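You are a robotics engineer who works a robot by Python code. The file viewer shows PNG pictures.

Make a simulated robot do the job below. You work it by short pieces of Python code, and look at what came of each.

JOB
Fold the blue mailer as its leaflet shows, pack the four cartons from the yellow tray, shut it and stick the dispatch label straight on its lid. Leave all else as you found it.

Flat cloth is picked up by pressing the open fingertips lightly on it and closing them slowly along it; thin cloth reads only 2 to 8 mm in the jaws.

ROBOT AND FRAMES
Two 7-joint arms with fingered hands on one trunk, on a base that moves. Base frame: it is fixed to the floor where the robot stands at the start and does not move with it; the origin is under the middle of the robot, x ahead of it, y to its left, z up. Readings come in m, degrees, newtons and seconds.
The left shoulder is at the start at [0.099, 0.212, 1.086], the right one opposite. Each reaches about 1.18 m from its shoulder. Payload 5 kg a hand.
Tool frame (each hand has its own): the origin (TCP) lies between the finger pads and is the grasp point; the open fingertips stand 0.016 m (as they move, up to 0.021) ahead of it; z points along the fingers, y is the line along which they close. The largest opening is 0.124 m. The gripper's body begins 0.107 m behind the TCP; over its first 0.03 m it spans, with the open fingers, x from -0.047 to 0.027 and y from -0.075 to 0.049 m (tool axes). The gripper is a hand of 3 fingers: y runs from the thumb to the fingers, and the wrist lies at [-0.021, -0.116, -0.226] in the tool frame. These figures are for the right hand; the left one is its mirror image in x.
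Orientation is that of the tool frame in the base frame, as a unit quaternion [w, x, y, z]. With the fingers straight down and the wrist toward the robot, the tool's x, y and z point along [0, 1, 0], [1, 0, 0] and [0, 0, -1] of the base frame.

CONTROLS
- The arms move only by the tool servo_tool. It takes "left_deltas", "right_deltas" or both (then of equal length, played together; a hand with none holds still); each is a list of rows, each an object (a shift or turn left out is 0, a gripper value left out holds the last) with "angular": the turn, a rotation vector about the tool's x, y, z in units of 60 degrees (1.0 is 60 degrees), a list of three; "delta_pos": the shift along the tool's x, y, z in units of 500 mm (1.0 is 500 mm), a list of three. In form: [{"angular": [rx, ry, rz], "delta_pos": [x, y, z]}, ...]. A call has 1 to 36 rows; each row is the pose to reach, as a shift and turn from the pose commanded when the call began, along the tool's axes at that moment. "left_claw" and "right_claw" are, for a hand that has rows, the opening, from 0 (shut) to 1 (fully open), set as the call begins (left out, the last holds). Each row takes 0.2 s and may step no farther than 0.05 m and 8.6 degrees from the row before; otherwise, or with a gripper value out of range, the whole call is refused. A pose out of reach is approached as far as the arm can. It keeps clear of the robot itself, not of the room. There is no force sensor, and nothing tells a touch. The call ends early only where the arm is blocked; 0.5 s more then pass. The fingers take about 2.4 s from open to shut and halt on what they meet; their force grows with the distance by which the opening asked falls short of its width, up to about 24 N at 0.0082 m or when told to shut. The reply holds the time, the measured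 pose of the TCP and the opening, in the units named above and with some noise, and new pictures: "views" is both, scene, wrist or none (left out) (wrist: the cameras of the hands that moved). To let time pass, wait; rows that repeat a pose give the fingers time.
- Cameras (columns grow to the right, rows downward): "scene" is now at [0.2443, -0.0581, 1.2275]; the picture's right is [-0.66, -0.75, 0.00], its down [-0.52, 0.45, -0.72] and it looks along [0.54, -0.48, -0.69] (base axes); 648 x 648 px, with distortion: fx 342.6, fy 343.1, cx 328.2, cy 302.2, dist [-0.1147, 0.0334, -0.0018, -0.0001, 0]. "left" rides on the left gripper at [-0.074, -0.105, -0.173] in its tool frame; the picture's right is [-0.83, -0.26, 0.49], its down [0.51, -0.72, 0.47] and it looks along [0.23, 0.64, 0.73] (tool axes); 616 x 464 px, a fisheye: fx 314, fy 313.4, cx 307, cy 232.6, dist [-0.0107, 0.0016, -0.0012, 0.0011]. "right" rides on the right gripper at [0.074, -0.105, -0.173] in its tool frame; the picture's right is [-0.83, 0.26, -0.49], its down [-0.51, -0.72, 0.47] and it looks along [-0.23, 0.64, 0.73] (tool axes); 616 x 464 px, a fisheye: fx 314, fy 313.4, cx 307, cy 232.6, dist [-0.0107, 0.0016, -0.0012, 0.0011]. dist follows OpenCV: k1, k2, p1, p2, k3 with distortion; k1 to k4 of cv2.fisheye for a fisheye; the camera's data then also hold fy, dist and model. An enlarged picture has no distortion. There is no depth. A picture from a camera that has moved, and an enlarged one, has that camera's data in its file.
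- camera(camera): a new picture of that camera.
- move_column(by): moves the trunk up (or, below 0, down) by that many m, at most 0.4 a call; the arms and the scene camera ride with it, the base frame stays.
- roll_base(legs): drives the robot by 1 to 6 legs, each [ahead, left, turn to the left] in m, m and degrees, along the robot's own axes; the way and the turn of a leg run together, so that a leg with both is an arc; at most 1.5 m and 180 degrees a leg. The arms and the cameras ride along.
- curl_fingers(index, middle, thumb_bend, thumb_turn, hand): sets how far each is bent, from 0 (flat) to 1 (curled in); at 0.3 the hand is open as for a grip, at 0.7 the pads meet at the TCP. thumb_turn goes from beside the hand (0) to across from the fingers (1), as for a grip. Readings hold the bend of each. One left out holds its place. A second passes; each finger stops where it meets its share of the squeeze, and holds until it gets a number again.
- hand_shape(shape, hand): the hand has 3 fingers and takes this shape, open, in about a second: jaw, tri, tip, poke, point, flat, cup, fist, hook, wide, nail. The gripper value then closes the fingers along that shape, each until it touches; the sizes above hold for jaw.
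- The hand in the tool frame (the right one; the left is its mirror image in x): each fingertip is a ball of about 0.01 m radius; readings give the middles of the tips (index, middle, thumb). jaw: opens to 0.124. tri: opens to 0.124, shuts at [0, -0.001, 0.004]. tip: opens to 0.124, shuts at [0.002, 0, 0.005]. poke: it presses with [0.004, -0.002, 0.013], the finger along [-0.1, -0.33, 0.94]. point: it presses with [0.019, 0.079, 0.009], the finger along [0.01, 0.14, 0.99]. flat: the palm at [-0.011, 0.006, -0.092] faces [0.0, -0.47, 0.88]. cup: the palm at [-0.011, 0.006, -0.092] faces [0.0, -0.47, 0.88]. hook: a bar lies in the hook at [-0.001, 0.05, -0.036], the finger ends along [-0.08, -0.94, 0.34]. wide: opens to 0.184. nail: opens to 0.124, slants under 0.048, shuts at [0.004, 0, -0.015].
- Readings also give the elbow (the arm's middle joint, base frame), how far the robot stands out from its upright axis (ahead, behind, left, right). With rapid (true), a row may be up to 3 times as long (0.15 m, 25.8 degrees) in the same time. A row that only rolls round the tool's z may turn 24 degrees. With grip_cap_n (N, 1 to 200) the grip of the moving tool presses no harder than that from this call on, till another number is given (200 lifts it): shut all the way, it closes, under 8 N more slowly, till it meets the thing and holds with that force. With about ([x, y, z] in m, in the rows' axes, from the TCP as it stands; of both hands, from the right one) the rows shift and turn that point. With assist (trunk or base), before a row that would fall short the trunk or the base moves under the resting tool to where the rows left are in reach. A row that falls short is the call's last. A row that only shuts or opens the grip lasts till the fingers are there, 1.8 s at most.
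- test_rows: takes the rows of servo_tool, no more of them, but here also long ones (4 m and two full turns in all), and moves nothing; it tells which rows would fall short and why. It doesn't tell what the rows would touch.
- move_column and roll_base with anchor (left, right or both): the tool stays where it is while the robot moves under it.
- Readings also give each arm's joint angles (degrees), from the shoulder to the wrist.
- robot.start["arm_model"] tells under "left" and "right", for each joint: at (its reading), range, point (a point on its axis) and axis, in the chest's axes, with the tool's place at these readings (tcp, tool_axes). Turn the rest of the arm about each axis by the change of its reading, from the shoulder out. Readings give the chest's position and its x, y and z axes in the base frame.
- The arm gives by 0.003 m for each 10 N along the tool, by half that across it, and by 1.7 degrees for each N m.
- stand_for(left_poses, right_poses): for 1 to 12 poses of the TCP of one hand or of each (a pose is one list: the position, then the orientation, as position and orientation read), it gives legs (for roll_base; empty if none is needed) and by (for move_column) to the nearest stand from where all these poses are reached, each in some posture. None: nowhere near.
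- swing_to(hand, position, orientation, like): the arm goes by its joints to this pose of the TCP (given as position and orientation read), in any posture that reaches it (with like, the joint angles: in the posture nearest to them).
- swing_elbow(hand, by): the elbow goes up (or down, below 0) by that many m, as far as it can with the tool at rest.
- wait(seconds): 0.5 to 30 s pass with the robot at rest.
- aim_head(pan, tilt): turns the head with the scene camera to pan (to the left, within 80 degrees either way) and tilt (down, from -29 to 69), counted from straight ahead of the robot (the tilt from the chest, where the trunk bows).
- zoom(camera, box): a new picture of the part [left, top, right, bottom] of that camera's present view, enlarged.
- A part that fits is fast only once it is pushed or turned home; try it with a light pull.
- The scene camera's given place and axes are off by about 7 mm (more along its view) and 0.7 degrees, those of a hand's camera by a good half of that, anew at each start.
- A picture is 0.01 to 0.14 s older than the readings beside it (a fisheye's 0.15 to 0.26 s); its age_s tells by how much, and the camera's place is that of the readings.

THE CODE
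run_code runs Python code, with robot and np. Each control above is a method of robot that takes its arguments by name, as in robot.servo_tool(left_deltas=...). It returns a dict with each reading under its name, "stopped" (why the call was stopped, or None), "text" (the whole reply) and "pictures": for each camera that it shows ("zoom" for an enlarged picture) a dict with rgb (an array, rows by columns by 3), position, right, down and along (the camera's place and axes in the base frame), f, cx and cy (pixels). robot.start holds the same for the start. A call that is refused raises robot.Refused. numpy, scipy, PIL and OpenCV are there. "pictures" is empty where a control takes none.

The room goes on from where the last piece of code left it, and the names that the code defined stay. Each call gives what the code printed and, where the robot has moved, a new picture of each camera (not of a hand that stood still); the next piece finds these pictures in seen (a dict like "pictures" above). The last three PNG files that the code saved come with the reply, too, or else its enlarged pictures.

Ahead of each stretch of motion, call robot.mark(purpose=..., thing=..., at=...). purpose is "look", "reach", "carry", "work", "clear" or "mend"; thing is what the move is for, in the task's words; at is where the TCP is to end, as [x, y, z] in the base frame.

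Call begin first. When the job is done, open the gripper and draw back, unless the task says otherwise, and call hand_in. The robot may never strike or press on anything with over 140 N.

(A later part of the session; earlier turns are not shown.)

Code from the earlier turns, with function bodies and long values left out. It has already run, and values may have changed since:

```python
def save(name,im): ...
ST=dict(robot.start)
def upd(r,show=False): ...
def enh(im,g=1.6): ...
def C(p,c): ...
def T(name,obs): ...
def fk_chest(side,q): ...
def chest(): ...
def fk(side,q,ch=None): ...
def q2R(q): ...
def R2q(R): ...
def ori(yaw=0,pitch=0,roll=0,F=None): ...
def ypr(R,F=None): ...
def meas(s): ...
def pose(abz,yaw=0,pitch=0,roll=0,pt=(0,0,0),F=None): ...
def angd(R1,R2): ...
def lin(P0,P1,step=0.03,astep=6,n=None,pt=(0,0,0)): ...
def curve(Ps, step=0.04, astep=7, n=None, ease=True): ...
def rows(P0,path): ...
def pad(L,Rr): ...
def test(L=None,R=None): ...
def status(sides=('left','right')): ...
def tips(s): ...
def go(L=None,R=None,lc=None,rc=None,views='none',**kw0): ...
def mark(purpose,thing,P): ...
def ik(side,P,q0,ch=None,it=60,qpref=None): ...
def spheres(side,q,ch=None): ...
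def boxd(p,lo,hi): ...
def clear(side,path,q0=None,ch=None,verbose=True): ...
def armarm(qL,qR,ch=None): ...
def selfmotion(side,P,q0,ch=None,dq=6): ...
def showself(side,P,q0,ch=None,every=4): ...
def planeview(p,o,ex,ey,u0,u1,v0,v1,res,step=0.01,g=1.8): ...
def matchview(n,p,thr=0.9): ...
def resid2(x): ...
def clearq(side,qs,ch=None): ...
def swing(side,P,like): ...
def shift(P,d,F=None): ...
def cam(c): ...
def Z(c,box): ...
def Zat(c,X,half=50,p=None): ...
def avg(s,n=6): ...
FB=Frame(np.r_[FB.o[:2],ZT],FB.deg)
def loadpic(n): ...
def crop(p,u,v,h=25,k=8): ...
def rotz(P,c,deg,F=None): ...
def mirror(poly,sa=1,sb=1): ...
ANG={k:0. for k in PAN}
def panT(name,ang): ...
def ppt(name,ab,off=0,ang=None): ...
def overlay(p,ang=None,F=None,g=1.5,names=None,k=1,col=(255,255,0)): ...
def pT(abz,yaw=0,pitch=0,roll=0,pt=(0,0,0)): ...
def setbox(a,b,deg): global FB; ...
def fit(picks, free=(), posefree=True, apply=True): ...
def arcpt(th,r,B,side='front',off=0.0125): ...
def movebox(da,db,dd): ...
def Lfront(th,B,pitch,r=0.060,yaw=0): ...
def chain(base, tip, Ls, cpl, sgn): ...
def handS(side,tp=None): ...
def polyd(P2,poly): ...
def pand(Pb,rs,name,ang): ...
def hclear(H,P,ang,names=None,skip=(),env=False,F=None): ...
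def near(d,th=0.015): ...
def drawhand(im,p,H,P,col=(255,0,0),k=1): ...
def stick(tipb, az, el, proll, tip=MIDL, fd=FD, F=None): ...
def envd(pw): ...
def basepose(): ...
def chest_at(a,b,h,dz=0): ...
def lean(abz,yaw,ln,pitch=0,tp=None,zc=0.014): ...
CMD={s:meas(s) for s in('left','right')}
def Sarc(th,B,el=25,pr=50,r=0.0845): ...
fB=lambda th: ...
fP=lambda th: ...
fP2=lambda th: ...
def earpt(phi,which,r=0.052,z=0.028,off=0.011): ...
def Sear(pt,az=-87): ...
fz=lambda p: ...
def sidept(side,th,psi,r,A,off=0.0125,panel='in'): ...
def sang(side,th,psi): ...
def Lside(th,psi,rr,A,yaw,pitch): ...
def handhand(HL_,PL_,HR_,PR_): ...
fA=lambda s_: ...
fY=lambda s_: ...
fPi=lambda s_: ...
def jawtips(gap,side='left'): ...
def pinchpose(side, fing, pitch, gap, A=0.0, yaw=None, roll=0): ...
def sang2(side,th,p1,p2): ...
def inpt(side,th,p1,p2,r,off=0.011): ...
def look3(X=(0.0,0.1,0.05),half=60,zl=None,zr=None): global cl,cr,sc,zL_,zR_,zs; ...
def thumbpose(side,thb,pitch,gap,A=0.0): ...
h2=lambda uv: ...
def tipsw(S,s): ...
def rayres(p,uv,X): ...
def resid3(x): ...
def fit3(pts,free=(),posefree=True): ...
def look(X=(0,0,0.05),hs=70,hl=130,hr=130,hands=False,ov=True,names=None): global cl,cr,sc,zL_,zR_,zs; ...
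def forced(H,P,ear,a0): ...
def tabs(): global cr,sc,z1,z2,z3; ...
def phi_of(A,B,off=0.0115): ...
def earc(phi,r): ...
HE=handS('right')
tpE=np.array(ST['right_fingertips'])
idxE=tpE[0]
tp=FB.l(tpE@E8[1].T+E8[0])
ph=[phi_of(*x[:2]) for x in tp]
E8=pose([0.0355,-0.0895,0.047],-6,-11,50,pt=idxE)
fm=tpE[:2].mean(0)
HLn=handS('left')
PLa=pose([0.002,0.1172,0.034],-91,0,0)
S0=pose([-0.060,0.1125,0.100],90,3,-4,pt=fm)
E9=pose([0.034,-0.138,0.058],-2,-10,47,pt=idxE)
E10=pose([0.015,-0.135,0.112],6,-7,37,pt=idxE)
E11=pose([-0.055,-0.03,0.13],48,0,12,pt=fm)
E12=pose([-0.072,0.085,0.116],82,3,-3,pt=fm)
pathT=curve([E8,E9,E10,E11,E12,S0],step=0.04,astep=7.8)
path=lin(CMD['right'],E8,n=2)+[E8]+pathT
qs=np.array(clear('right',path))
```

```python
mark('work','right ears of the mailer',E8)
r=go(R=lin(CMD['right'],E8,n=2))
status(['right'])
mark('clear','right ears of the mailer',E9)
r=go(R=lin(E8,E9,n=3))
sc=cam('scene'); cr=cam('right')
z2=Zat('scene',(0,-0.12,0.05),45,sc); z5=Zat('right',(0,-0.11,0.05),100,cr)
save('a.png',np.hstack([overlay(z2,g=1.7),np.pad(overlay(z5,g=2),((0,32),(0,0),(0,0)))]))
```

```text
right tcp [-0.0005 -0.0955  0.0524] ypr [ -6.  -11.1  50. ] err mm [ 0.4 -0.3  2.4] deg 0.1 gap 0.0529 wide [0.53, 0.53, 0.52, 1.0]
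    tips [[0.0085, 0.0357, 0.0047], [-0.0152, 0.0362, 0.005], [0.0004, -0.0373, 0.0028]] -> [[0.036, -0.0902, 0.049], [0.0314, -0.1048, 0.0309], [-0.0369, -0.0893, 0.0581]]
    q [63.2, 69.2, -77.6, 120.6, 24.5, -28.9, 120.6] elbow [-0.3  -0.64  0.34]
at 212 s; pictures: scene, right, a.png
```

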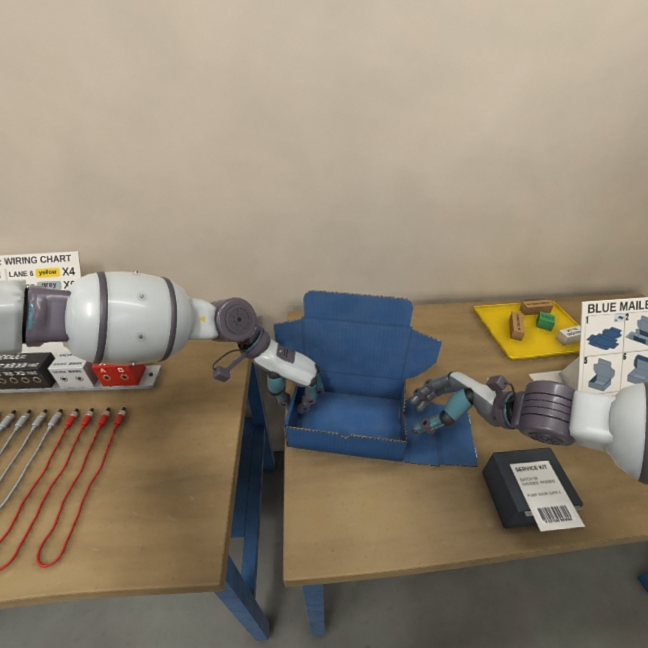

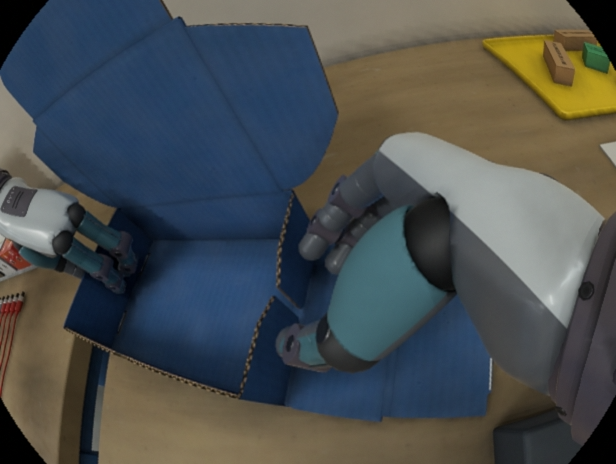

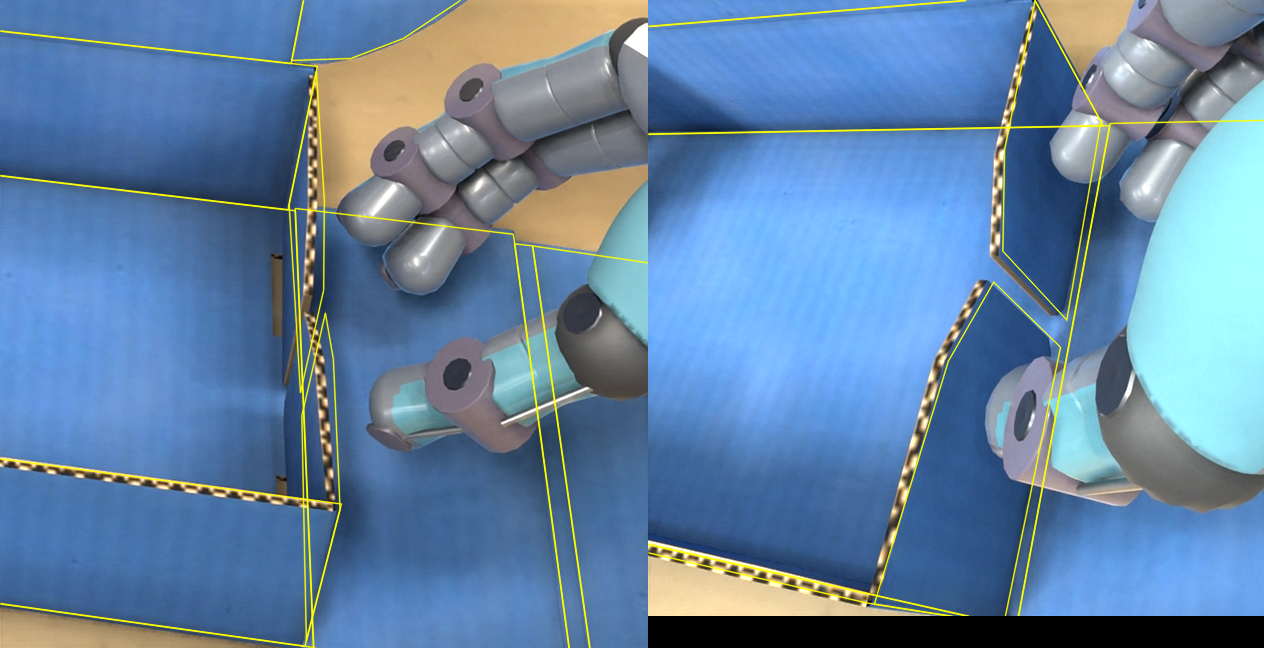

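```python
ANG.update(feR=92,beR=91.5)
path=curve([CMD['right'],E10,E11,E12,S0],step=0.04,astep=7.8)
qs=np.array(clear('right',path)); print(len(path),min(handhand(HLn,meas('left'),HE,P)[0] for P in path),[d for d in [near(hclear(HE,P,ANG,env=True),0.006) for P in path] if d])
mark('reach','left spine of the mailer',S0)
r=go(R=path)
status()
sc=cam('scene'); cl=cam('left'); cr=cam('right')
X0=(-0.055,0.113,0.085)
z1=Zat('scene',X0,25,sc); z4=Zat('left',X0,70,cl); z5=Zat('right',X0,70,cr)
save('a.png',np.hstack([overlay(z1,g=1.7,names=['spL','front'])[16:632],overlay(z4,g=2,names=['spL','front']),overlay(z5,g=2,names=['spL','front'])]))
```

```text
right ikerr 0.0000 qend [ 98.  45. -99. 116.  76. -39.  -5.] {'printer': (np.float64(0.075), 'heel', 0)}
17 0.014 []
left tcp [0.0031 0.117  0.0383] ypr [-79.5  -0.3   0.3] err mm [ 1.  -0.2  5.3] deg 0.5 gap 0.0107 jaw [0.71, 0.68, 0.67, 1.0]
    tips [[-0.0095, 0.0091, 0.0031], [0.0148, 0.014, 0.0042], [0.0005, -0.0138, 0.0031]] -> [[-0.0046, 0.1064, 0.0351], [0.0202, 0.106, 0.0341], [0.0011, 0.1307, 0.0353]]
    q [106.0, 35.5, -115.3, 93.8, -59.8, 36.7, 124.7] elbow [-0.3   0.49  0.46]
right tcp [-0.0618  0.0772  0.103 ] ypr [90.1  3.  -4.3] err mm [1.6 0.7 0.2] deg 0.3 gap 0.0522 wide [0.53, 0.53, 0.54, 1.0]
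    tips [[0.0085, 0.0357, 0.0047], [-0.0152, 0.0362, 0.005], [-0.0004, -0.0374, 0.0035]] -> [[-0.07, 0.1131, 0.0996], [-0.0463, 0.1135, 0.1011], [-0.0611, 0.04, 0.0976]]
    q [98.3, 44.8, -99.7, 115.8, 76.4, -38.3, -5.1] elbow [-0.13 -0.48  0.42]
at 216 s; pictures: scene, right, a.png
```

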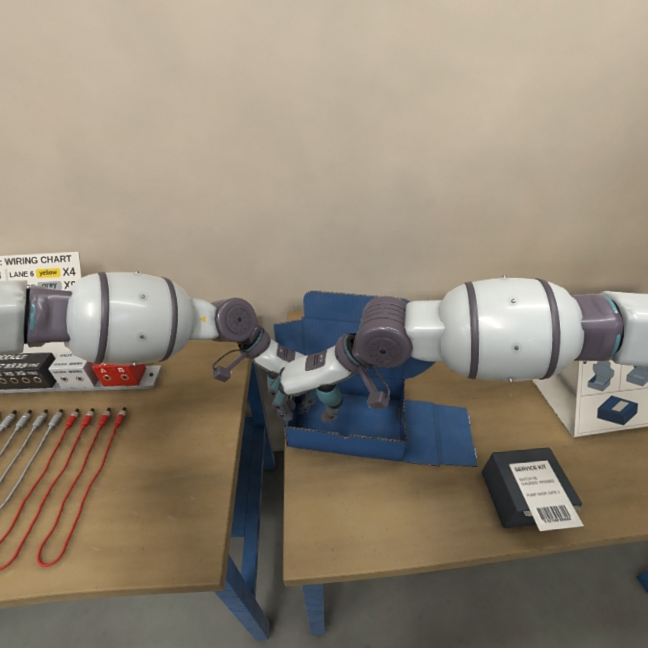

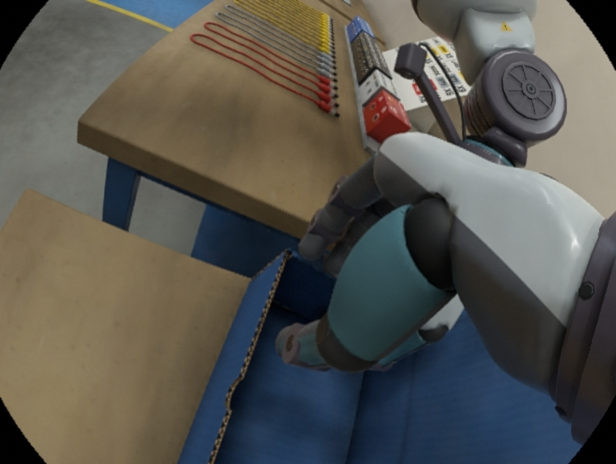

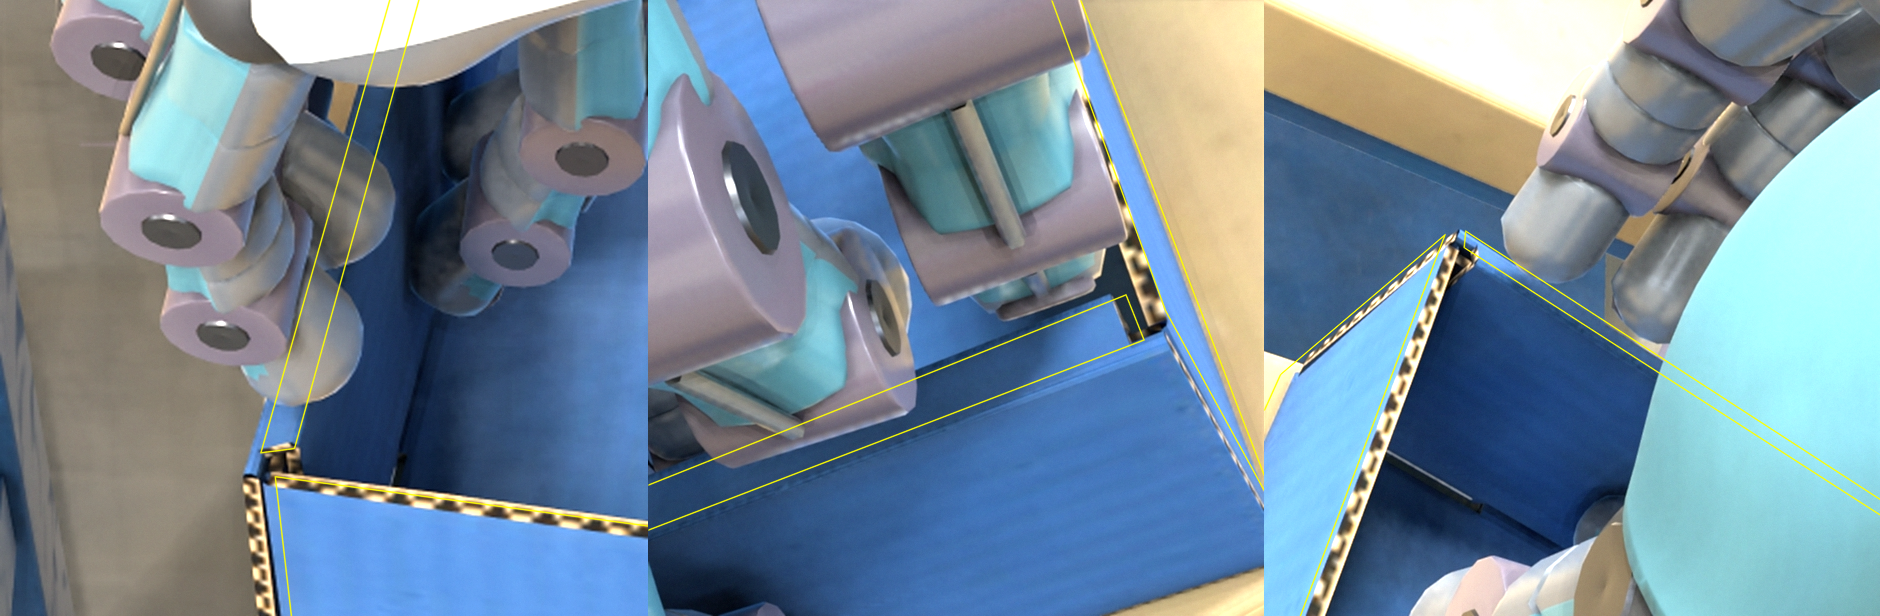

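```python
S1=shift(CMD['right'],(0,0.001,-0.023))
mark('work','left spine: press the tabs into their slots',S1)
r=go(R=lin(CMD['right'],S1,n=4))
status()
def tabs2():
    global sc,cr,cl
    sc=cam('scene'); cl=cam('left'); cr=cam('right')
    z1=Zat('scene',(-0.07,0.113,0.07),16,sc); z4=Zat('left',(-0.07,0.115,0.075),45,cl); z5=Zat('right',(-0.042,0.113,0.003),25,cr)
    save('a.png',np.hstack([enh(z1['rgb'],1.9)[16:632],enh(z4['rgb'],2),enh(z5['rgb'],3)]))
tabs2()
```

```text
left tcp [0.0028 0.117  0.038 ] ypr [-79.5  -0.3   0.3] err mm [ 0.7 -0.2  5. ] deg 0.5 gap 0.0107 jaw [0.71, 0.68, 0.67, 1.0]
    tips [[-0.0095, 0.0091, 0.0031], [0.0148, 0.014, 0.0042], [0.0005, -0.0138, 0.0031]] -> [[-0.0048, 0.1064, 0.0348], [0.02, 0.106, 0.0338], [0.0008, 0.1307, 0.035]]
    q [105.9, 35.4, -115.3, 93.7, -59.7, 36.7, 124.6] elbow [-0.3   0.49  0.46]
right tcp [-0.0617  0.0803  0.0896] ypr [89.9  4.2 -4.1] err mm [1.7 2.8 9.8] deg 1.2 gap 0.0536 wide [0.52, 0.55, 0.54, 1.0]
    tips [[0.0081, 0.0379, 0.0049], [-0.0149, 0.034, 0.004], [-0.0004, -0.0374, 0.0035]] -> [[-0.0694, 0.1185, 0.0869], [-0.0465, 0.1144, 0.0892], [-0.0611, 0.0432, 0.0834]]
    q [96.4, 44.7, -99.7, 114.8, 75.5, -36.4, -6.0] elbow [-0.13 -0.48  0.41]
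at 217 s; pictures: scene, right, a.png
```

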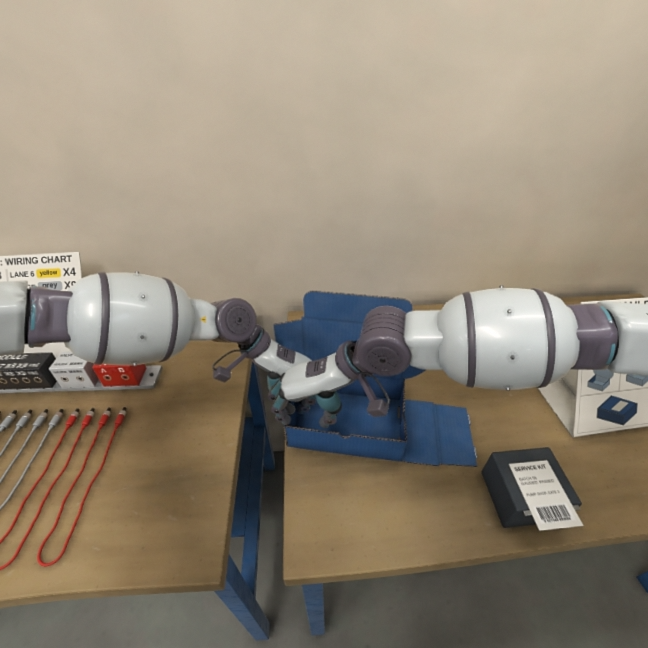

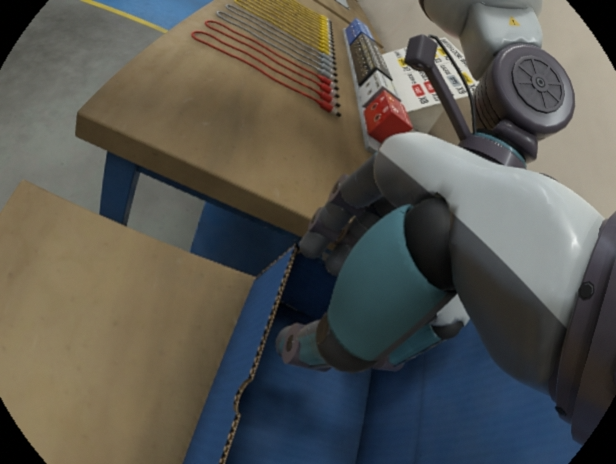

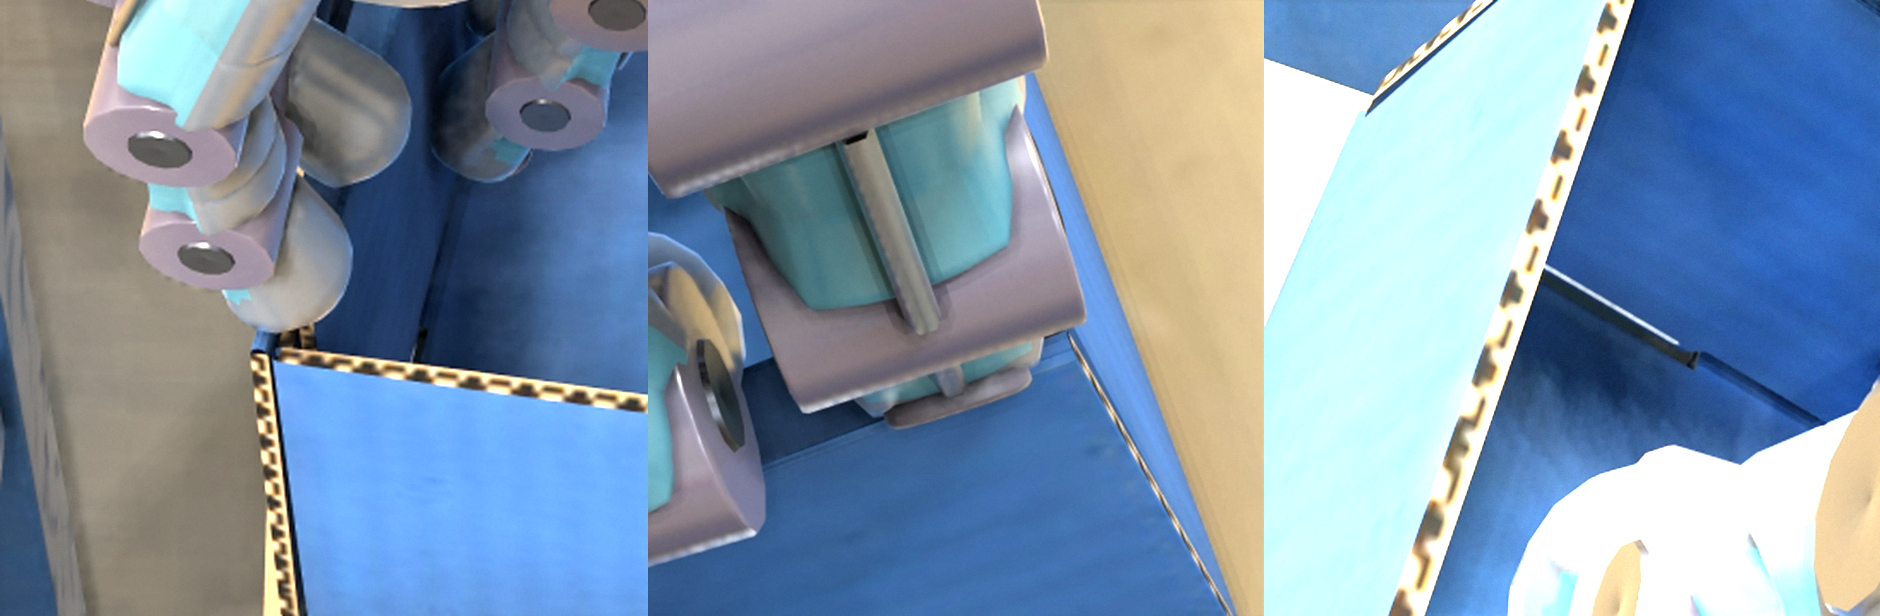

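```python
S2=shift(CMD['right'],(0,-0.005,-0.008))
mark('work','left spine: press the tabs into their slots',S2)
r=go(L=[CMD['left']],lc=0.0,grip_cap_n=9)
r=go(R=lin(CMD['right'],S2,n=3))
status(); tabs2()
```

```text
left tcp [0.0027 0.1159 0.0353] ypr [-79.4  -0.3   0.3] err mm [ 0.6 -1.4  2.3] deg 0.4 gap 0.0112 jaw [0.7, 0.68, 0.67, 1.0]
    tips [[-0.0085, 0.0106, 0.0023], [0.0163, 0.0137, 0.0038], [-0.0011, -0.0157, 0.0032]] -> [[-0.0037, 0.1039, 0.0329], [0.0213, 0.1054, 0.0315], [-0.0012, 0.1311, 0.0322]]
    q [105.7, 35.4, -115.4, 93.6, -59.8, 36.5, 124.6] elbow [-0.29  0.49  0.45]
right tcp [-0.0625  0.0774  0.0885] ypr [90.1  5.7 -4.2] err mm [ 1.   4.9 16.7] deg 2.7 gap 0.0542 wide [0.51, 0.53, 0.54, 1.0]
    tips [[0.0087, 0.039, 0.0044], [-0.0156, 0.035, 0.0055], [-0.0004, -0.0374, 0.0035]] -> [[-0.0709, 0.1167, 0.0874], [-0.0465, 0.1127, 0.0877], [-0.0618, 0.0405, 0.0813]]
    q [95.7, 45.6, -99.4, 115.0, 75.8, -34.9, -6.9] elbow [-0.13 -0.48  0.4 ]
at 219 s; pictures: scene, a.png
```

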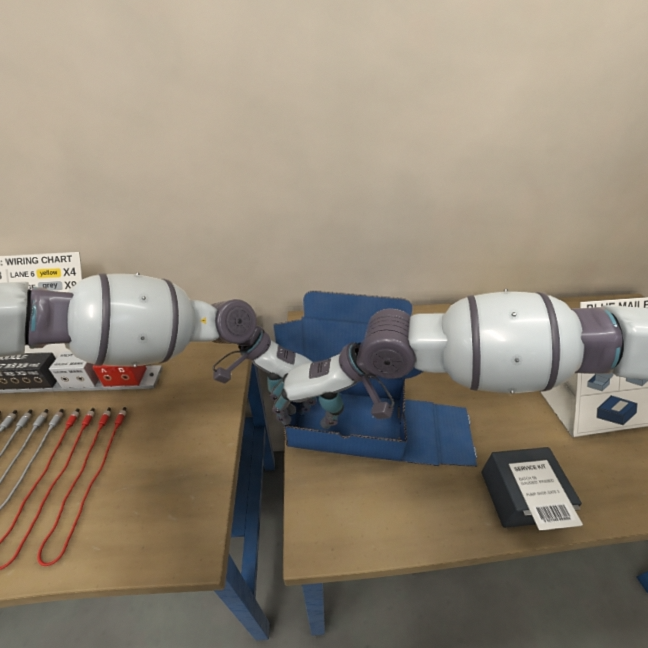

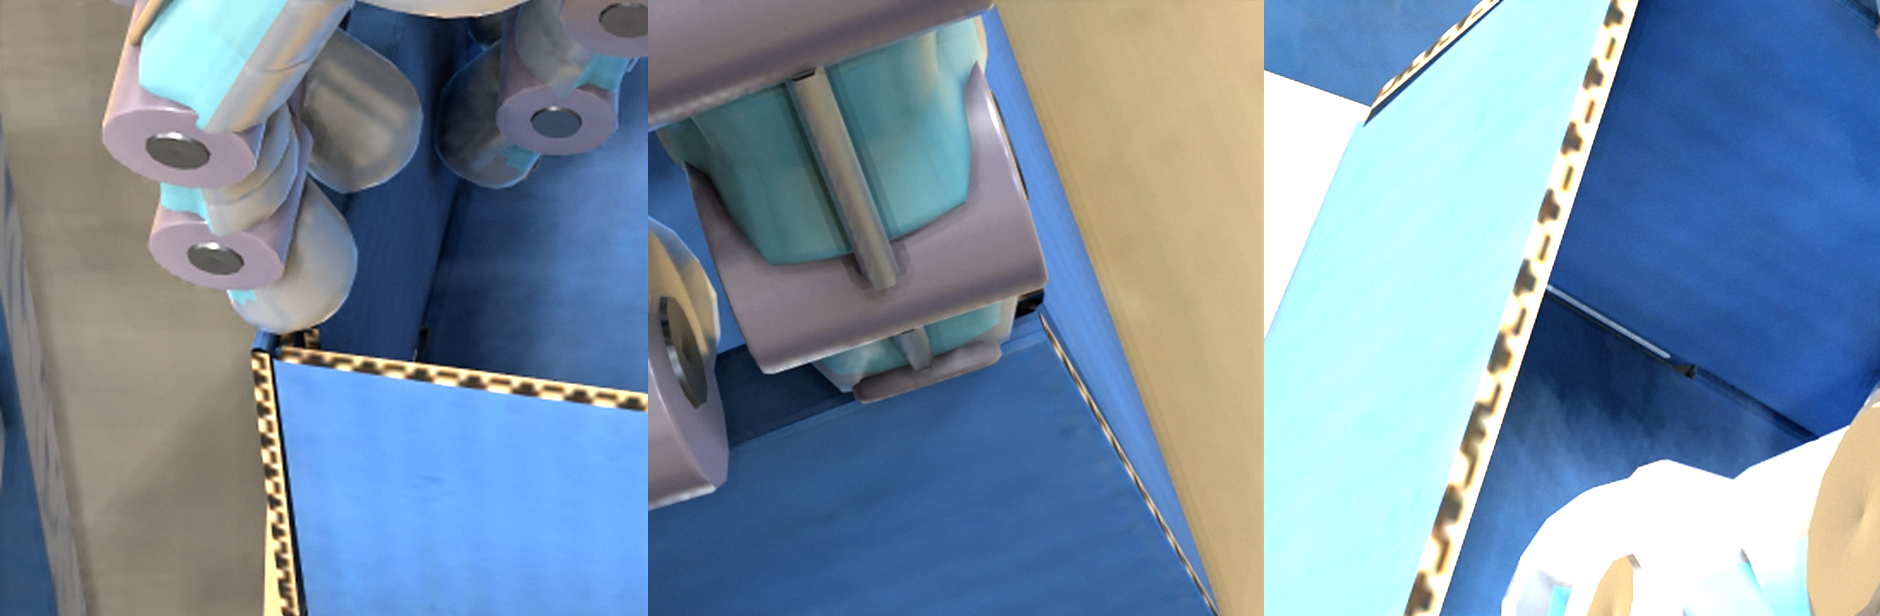

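```python
def tabview(c,A0,side=1,half=14,g=3):
    p=cam(c); z=Zat(c,(A0,side*0.113,0.003),half,p)
    return planeview(z,FB.w((0,side*0.113,0)),FB.R[:,0],-FB.R[:,2],A0-0.02,A0+0.02,-0.014,0.006,0.00005,0.002,g)
save('a.png',tabview('right',-0.03))
```

```text
at 219 s; pictures: a.png
```

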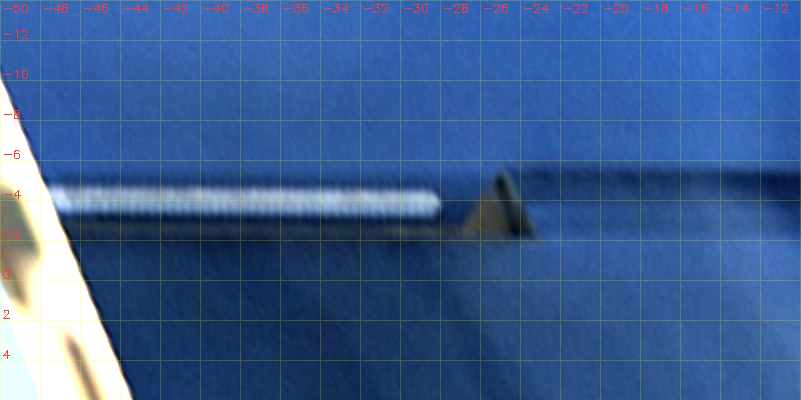

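```python
S3=shift(CMD['right'],(0,-0.004,-0.007))
mark('work','left spine: press the tabs into their slots',S3)
r=go(R=lin(CMD['right'],S3,n=3))
status(); tabs2(); save('b.png',tabview('right',-0.03))
```

```text
left tcp [0.0012 0.1157 0.0352] ypr [-79.4  -0.3   0.3] err mm [-0.9 -1.5  2.2] deg 0.4 gap 0.0112 jaw [0.7, 0.67, 0.67, 1.0]
    tips [[-0.0085, 0.0106, 0.0023], [0.0163, 0.0137, 0.0038], [-0.0011, -0.0157, 0.0032]] -> [[-0.0052, 0.1038, 0.0328], [0.0198, 0.1053, 0.0314], [-0.0027, 0.131, 0.0321]]
    q [105.7, 35.4, -115.4, 93.6, -59.8, 36.5, 124.6] elbow [-0.29  0.49  0.45]
right tcp [-0.062   0.0749  0.0867] ypr [89.7  7.  -4.1] err mm [ 1.5  6.4 21.9] deg 4.0 gap 0.0558 wide [0.5, 0.52, 0.53, 1.0]
    tips [[0.0082, 0.0407, 0.0055], [-0.0149, 0.037, 0.005], [-0.0004, -0.0374, 0.0035]] -> [[-0.0695, 0.1161, 0.0856], [-0.0466, 0.112, 0.0873], [-0.0615, 0.0382, 0.0787]]
    q [95.0, 46.4, -99.2, 115.1, 75.9, -33.4, -7.7] elbow [-0.14 -0.49  0.4 ]
at 221 s; pictures: scene, a.png, b.png
```

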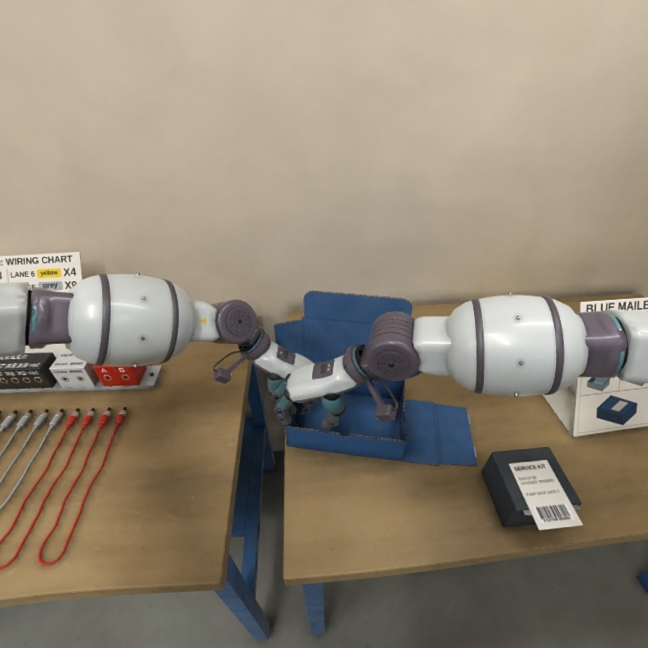

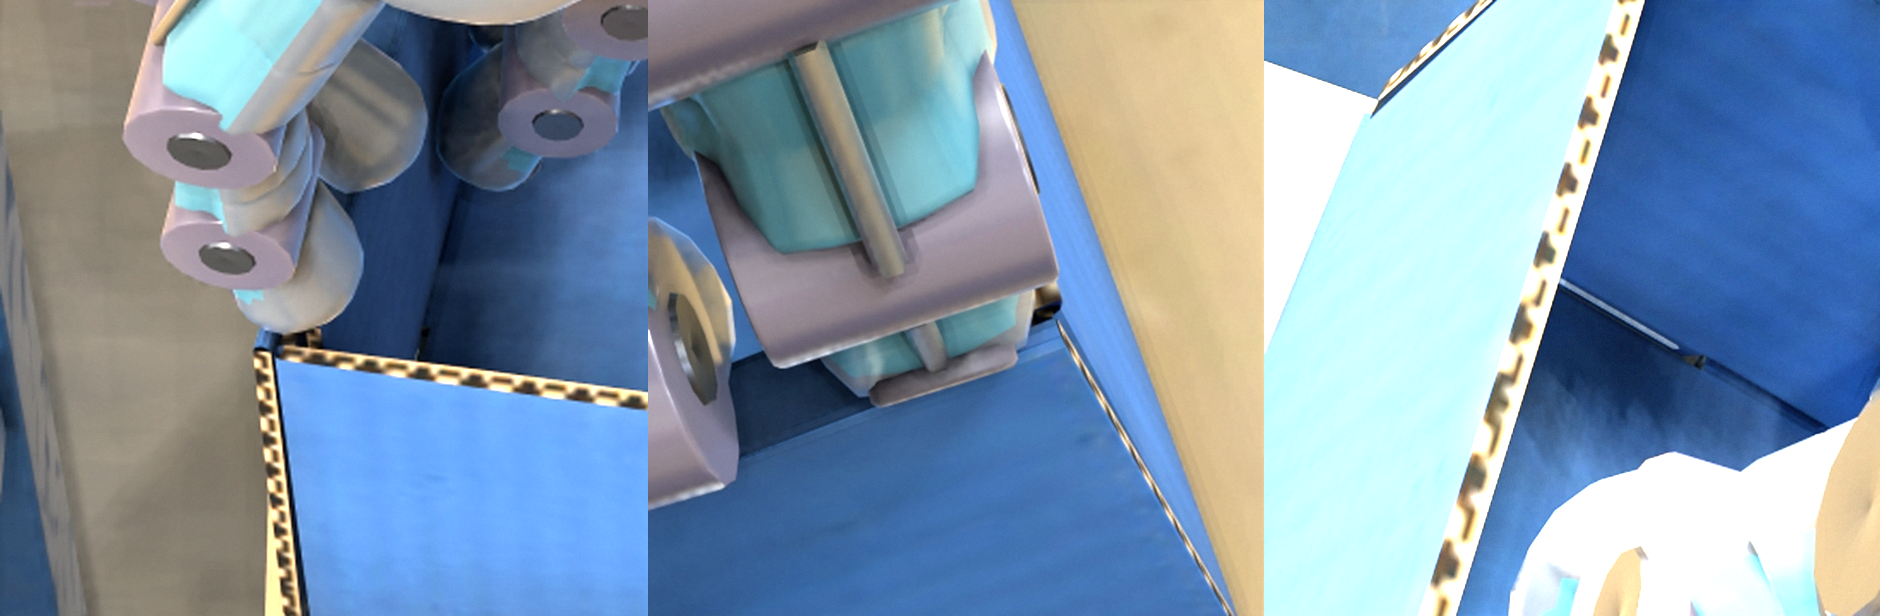

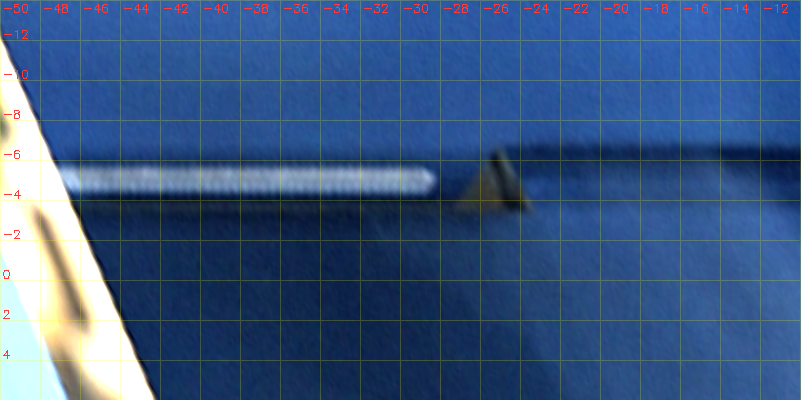

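```python
S4=shift(S0,(-0.003,-0.008,0.006))
mark('clear','left spine of the mailer',S4)
r=go(R=lin(CMD['right'],S4,n=3))
save('b.png',tabview('right',-0.03))
PLb=shift(CMD['left'],(0,0,0.004))
mark('work','left side wall: test that the tabs hold',PLb)
r=go(L=lin(CMD['left'],PLb,n=2),lc=0.019/0.124,grip_cap_n=200)
status(); tabs2(); save('c.png',tabview('right',-0.03))
```

```text
left tcp [0.0013 0.1158 0.0367] ypr [-79.3  -0.2  -0. ] err mm [-0.8 -1.5 -0.3] deg 0.2 gap 0.0126 jaw [0.69, 0.67, 0.66, 1.0]
    tips [[-0.0073, 0.0132, 0.0034], [0.0163, 0.0142, 0.0047], [-0.0009, -0.0161, 0.0032]] -> [[-0.0034, 0.1015, 0.0333], [0.02, 0.1049, 0.0319], [-0.0026, 0.1315, 0.0336]]
    q [106.2, 35.6, -115.6, 94.2, -60.0, 36.5, 125.2] elbow [-0.29  0.5   0.46]
right tcp [-0.0659  0.0691  0.1087] ypr [90.   3.  -3.9] err mm [ 0.5  0.6 -0.1] deg 0.1 gap 0.0521 wide [0.53, 0.53, 0.54, 1.0]
    tips [[0.0091, 0.0364, 0.0052], [-0.0155, 0.0354, 0.0048], [-0.0004, -0.0374, 0.0035]] -> [[-0.0746, 0.1058, 0.1048], [-0.0501, 0.1046, 0.1068], [-0.0653, 0.0319, 0.1033]]
    q [98.6, 46.1, -99.4, 117.0, 76.9, -38.8, -5.3] elbow [-0.13 -0.49  0.42]
at 223 s; pictures: scene, right, left, b.png, a.png, c.png
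```

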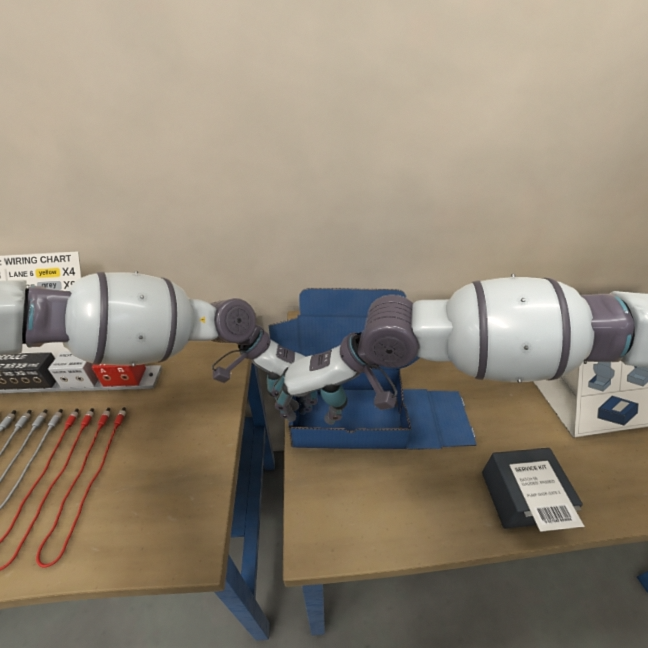

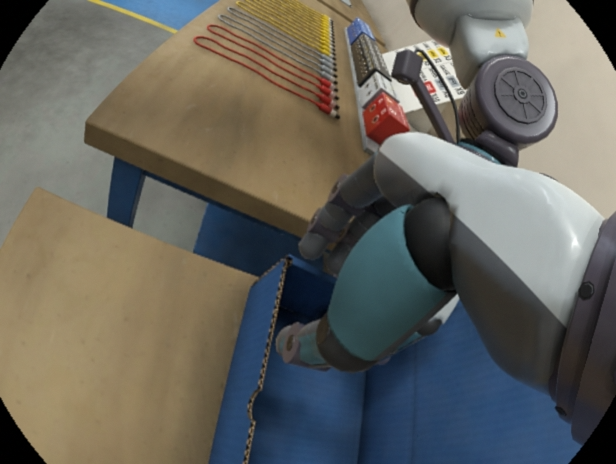

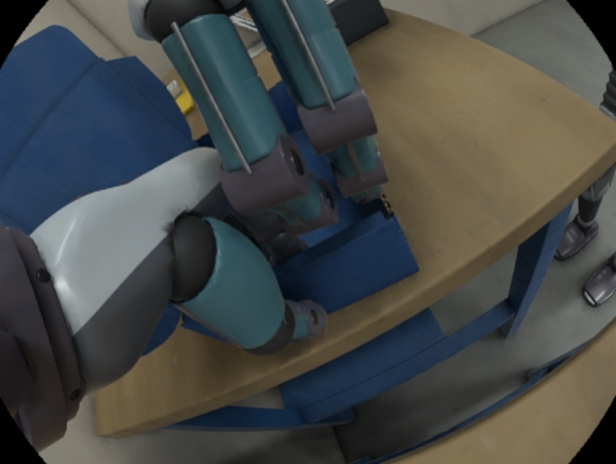

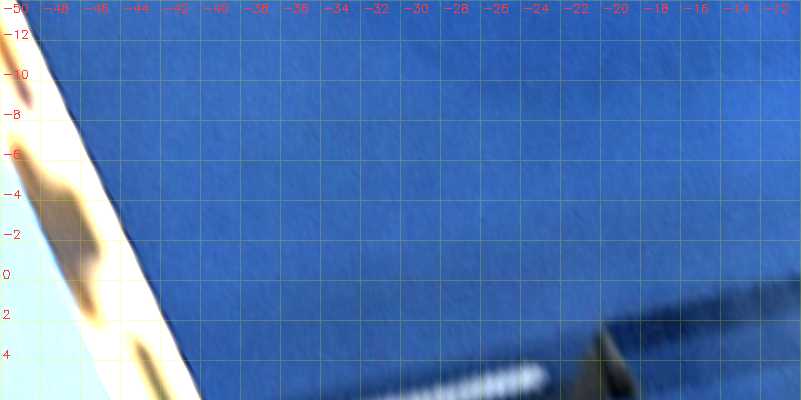

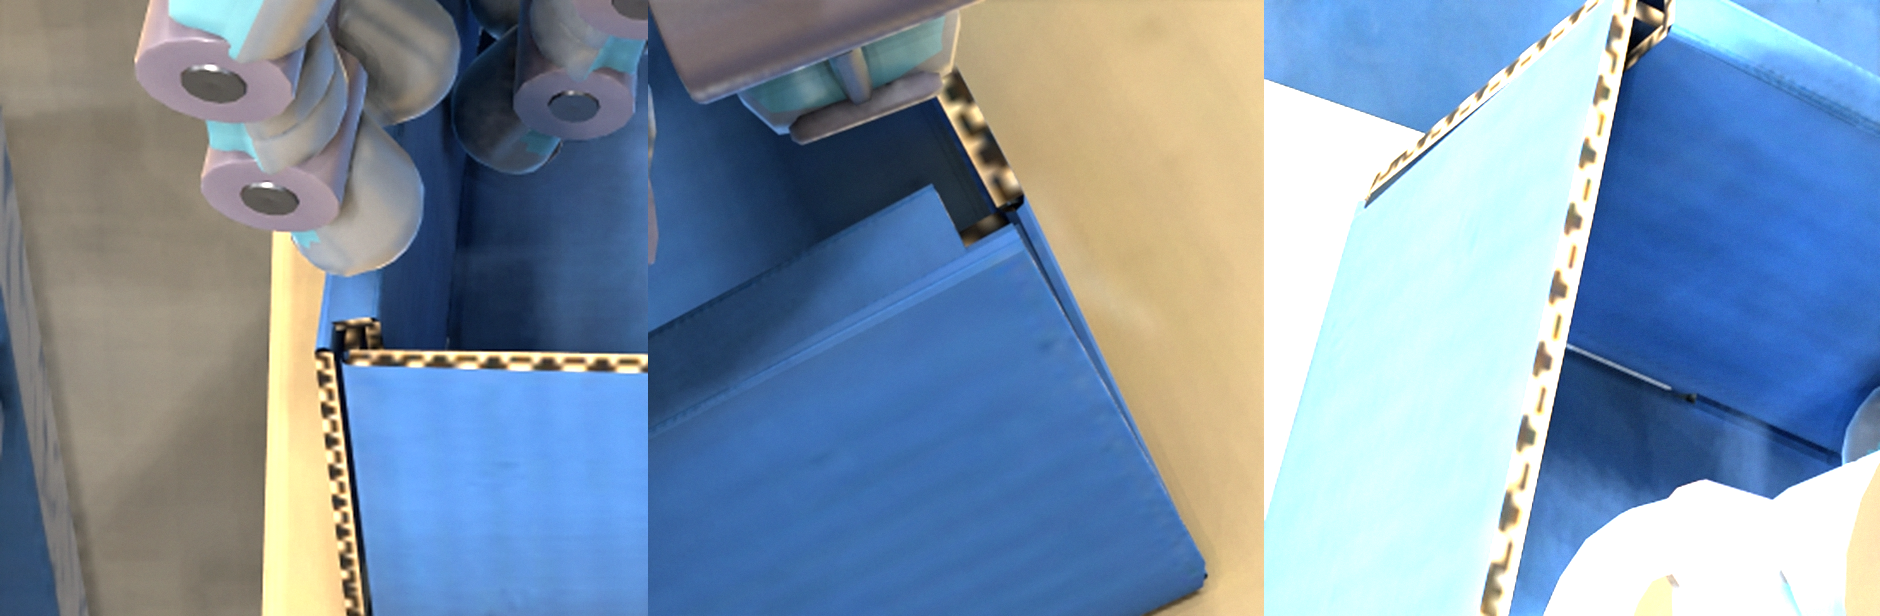

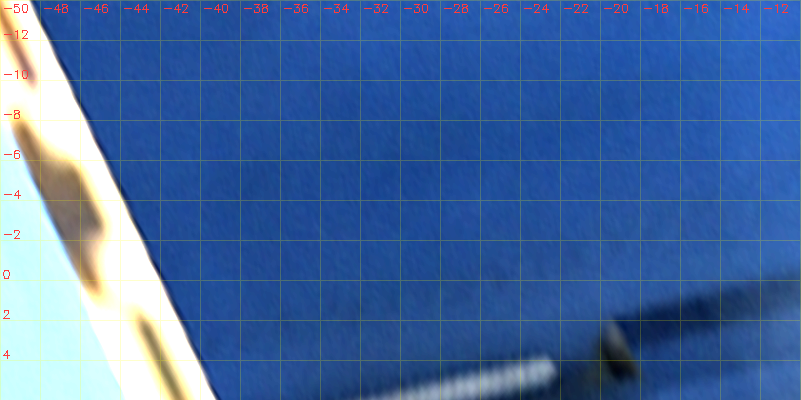

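```python
r=upd(robot.camera(camera='scene')); status(['left'])
sc=cam('scene'); cl=cam('left'); cr=cam('right')
z1=Zat('scene',(-0.02,0.113,0.04),30,sc); z2=Zat('scene',(0.02,-0.12,0.05),60,sc); z5=Zat('right',(-0.03,0.10,0.02),60,cr)
save('a.png',np.hstack([enh(z1['rgb'],2),enh(z2['rgb'],1.7),np.pad(enh(z5['rgb'],2.5),((0,32),(0,0),(0,0)))]))
```

```text
left tcp [0.0013 0.1158 0.0367] ypr [-79.3  -0.2  -0. ] err mm [-0.8 -1.5 -0.3] deg 0.2 gap 0.0126 jaw [0.69, 0.67, 0.66, 1.0]
    tips [[-0.0073, 0.0132, 0.0034], [0.0163, 0.0142, 0.0047], [-0.0009, -0.0161, 0.0032]] -> [[-0.0034, 0.1015, 0.0333], [0.02, 0.1049, 0.0319], [-0.0026, 0.1315, 0.0336]]
    q [106.2, 35.6, -115.6, 94.2, -60.0, 36.5, 125.2] elbow [-0.29  0.5   0.46]
at 223 s; pictures: a.png
```

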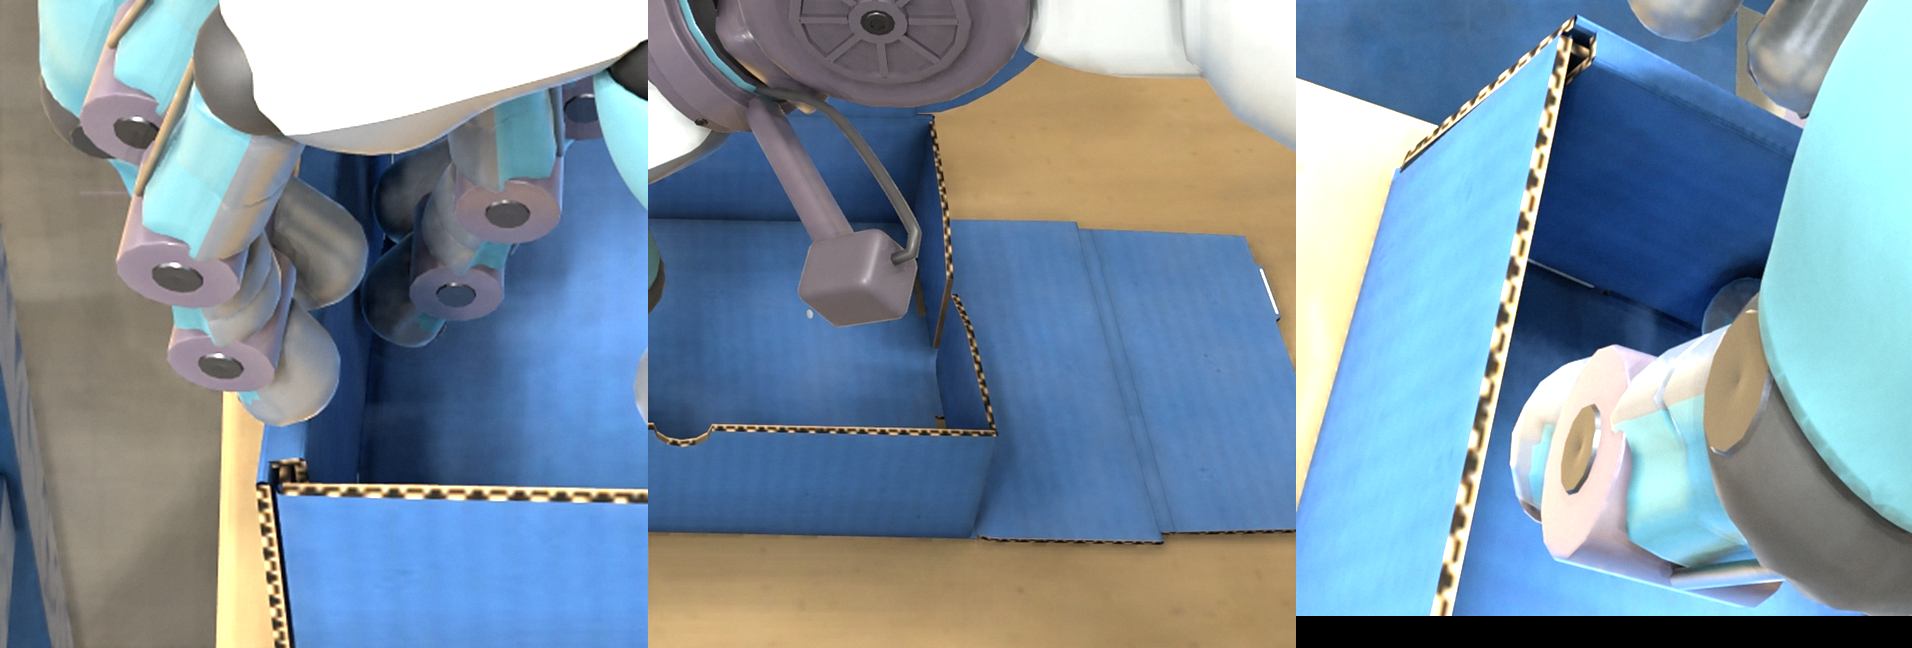

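```python
r=upd(robot.wait(seconds=0.5)); status(['left'])
sc=cam('scene'); cl=cam('left'); cr=cam('right')
z1=Zat('scene',(-0.02,0.113,0.04),30,sc); z5=Zat('right',(-0.03,0.11,0.01),30,cr)
save('a.png',np.hstack([enh(z1['rgb'],2),np.pad(enh(z5['rgb'],3),((0,32),(0,0),(0,0)))]))
```

```text
left tcp [0.0012 0.1157 0.0363] ypr [-79.3  -0.2  -0. ] err mm [-0.9 -1.5 -0.7] deg 0.2 gap 0.019 jaw [0.64, 0.64, 0.64, 1.0]
    tips [[-0.008, 0.0183, 0.0046], [0.0161, 0.0189, 0.0047], [-0.0009, -0.0197, 0.003]] -> [[-0.0032, 0.0963, 0.0316], [0.0206, 0.1002, 0.0315], [-0.0033, 0.1349, 0.0334]]
    q [106.2, 35.6, -115.6, 94.2, -60.0, 36.5, 125.2] elbow [-0.29  0.5   0.46]
at 224 s; pictures: scene, left, a.png
```

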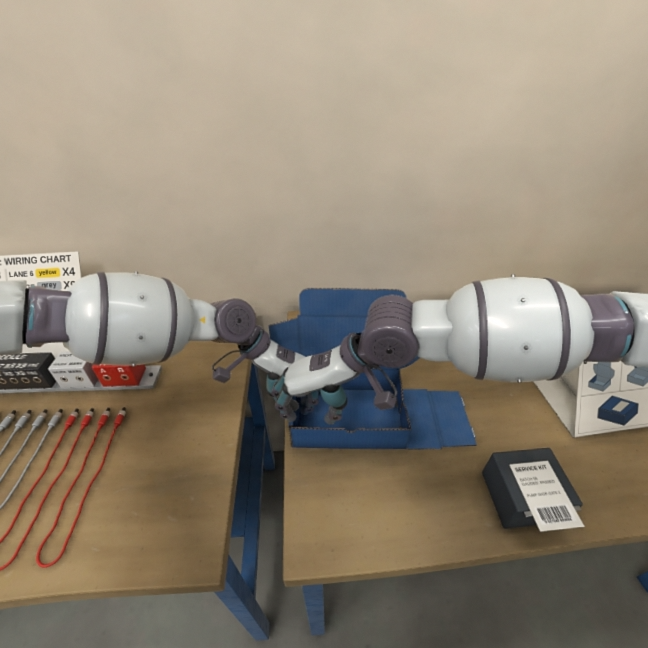

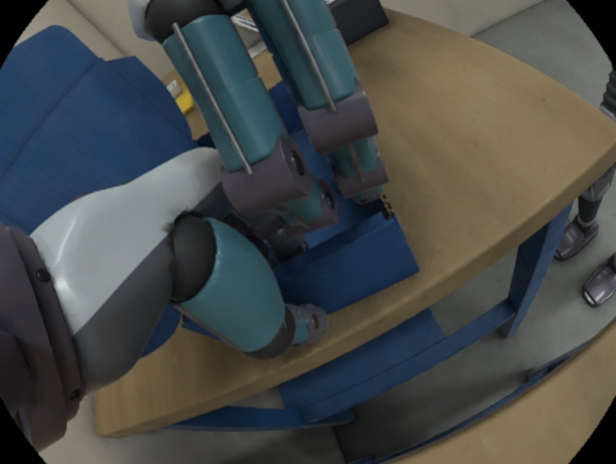

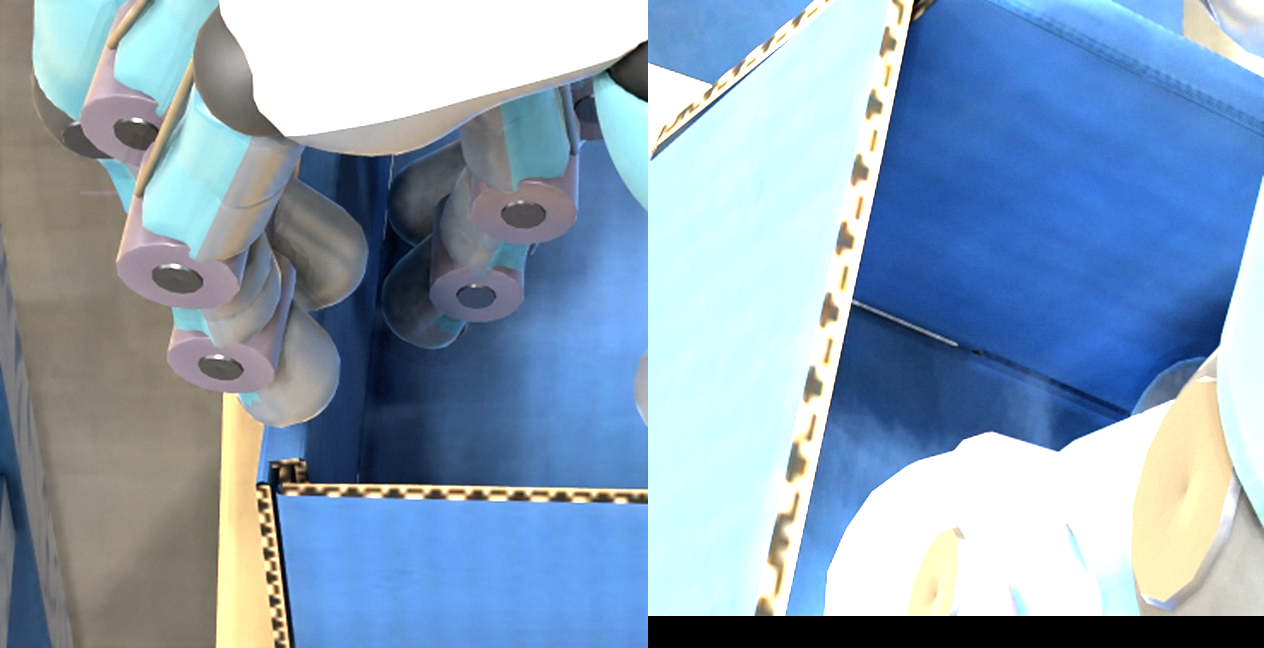

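```python
import linecache
ks=[k for k in linecache.cache if k.startswith('<')]
z1=Zat('scene',(-0.06,0.05,0.05),50,sc); z2=Zat('scene',(0.02,-0.19,0.03),60,sc); z5=Zat('right',(-0.07,0.05,0.05),130,cr)
save('a.png',np.hstack([enh(z1['rgb'],2),enh(z2['rgb'],1.7),np.pad(enh(z5['rgb'],2.),((0,32),(0,0),(0,0)))]))
```

```text
at 224 s; pictures: a.png
```

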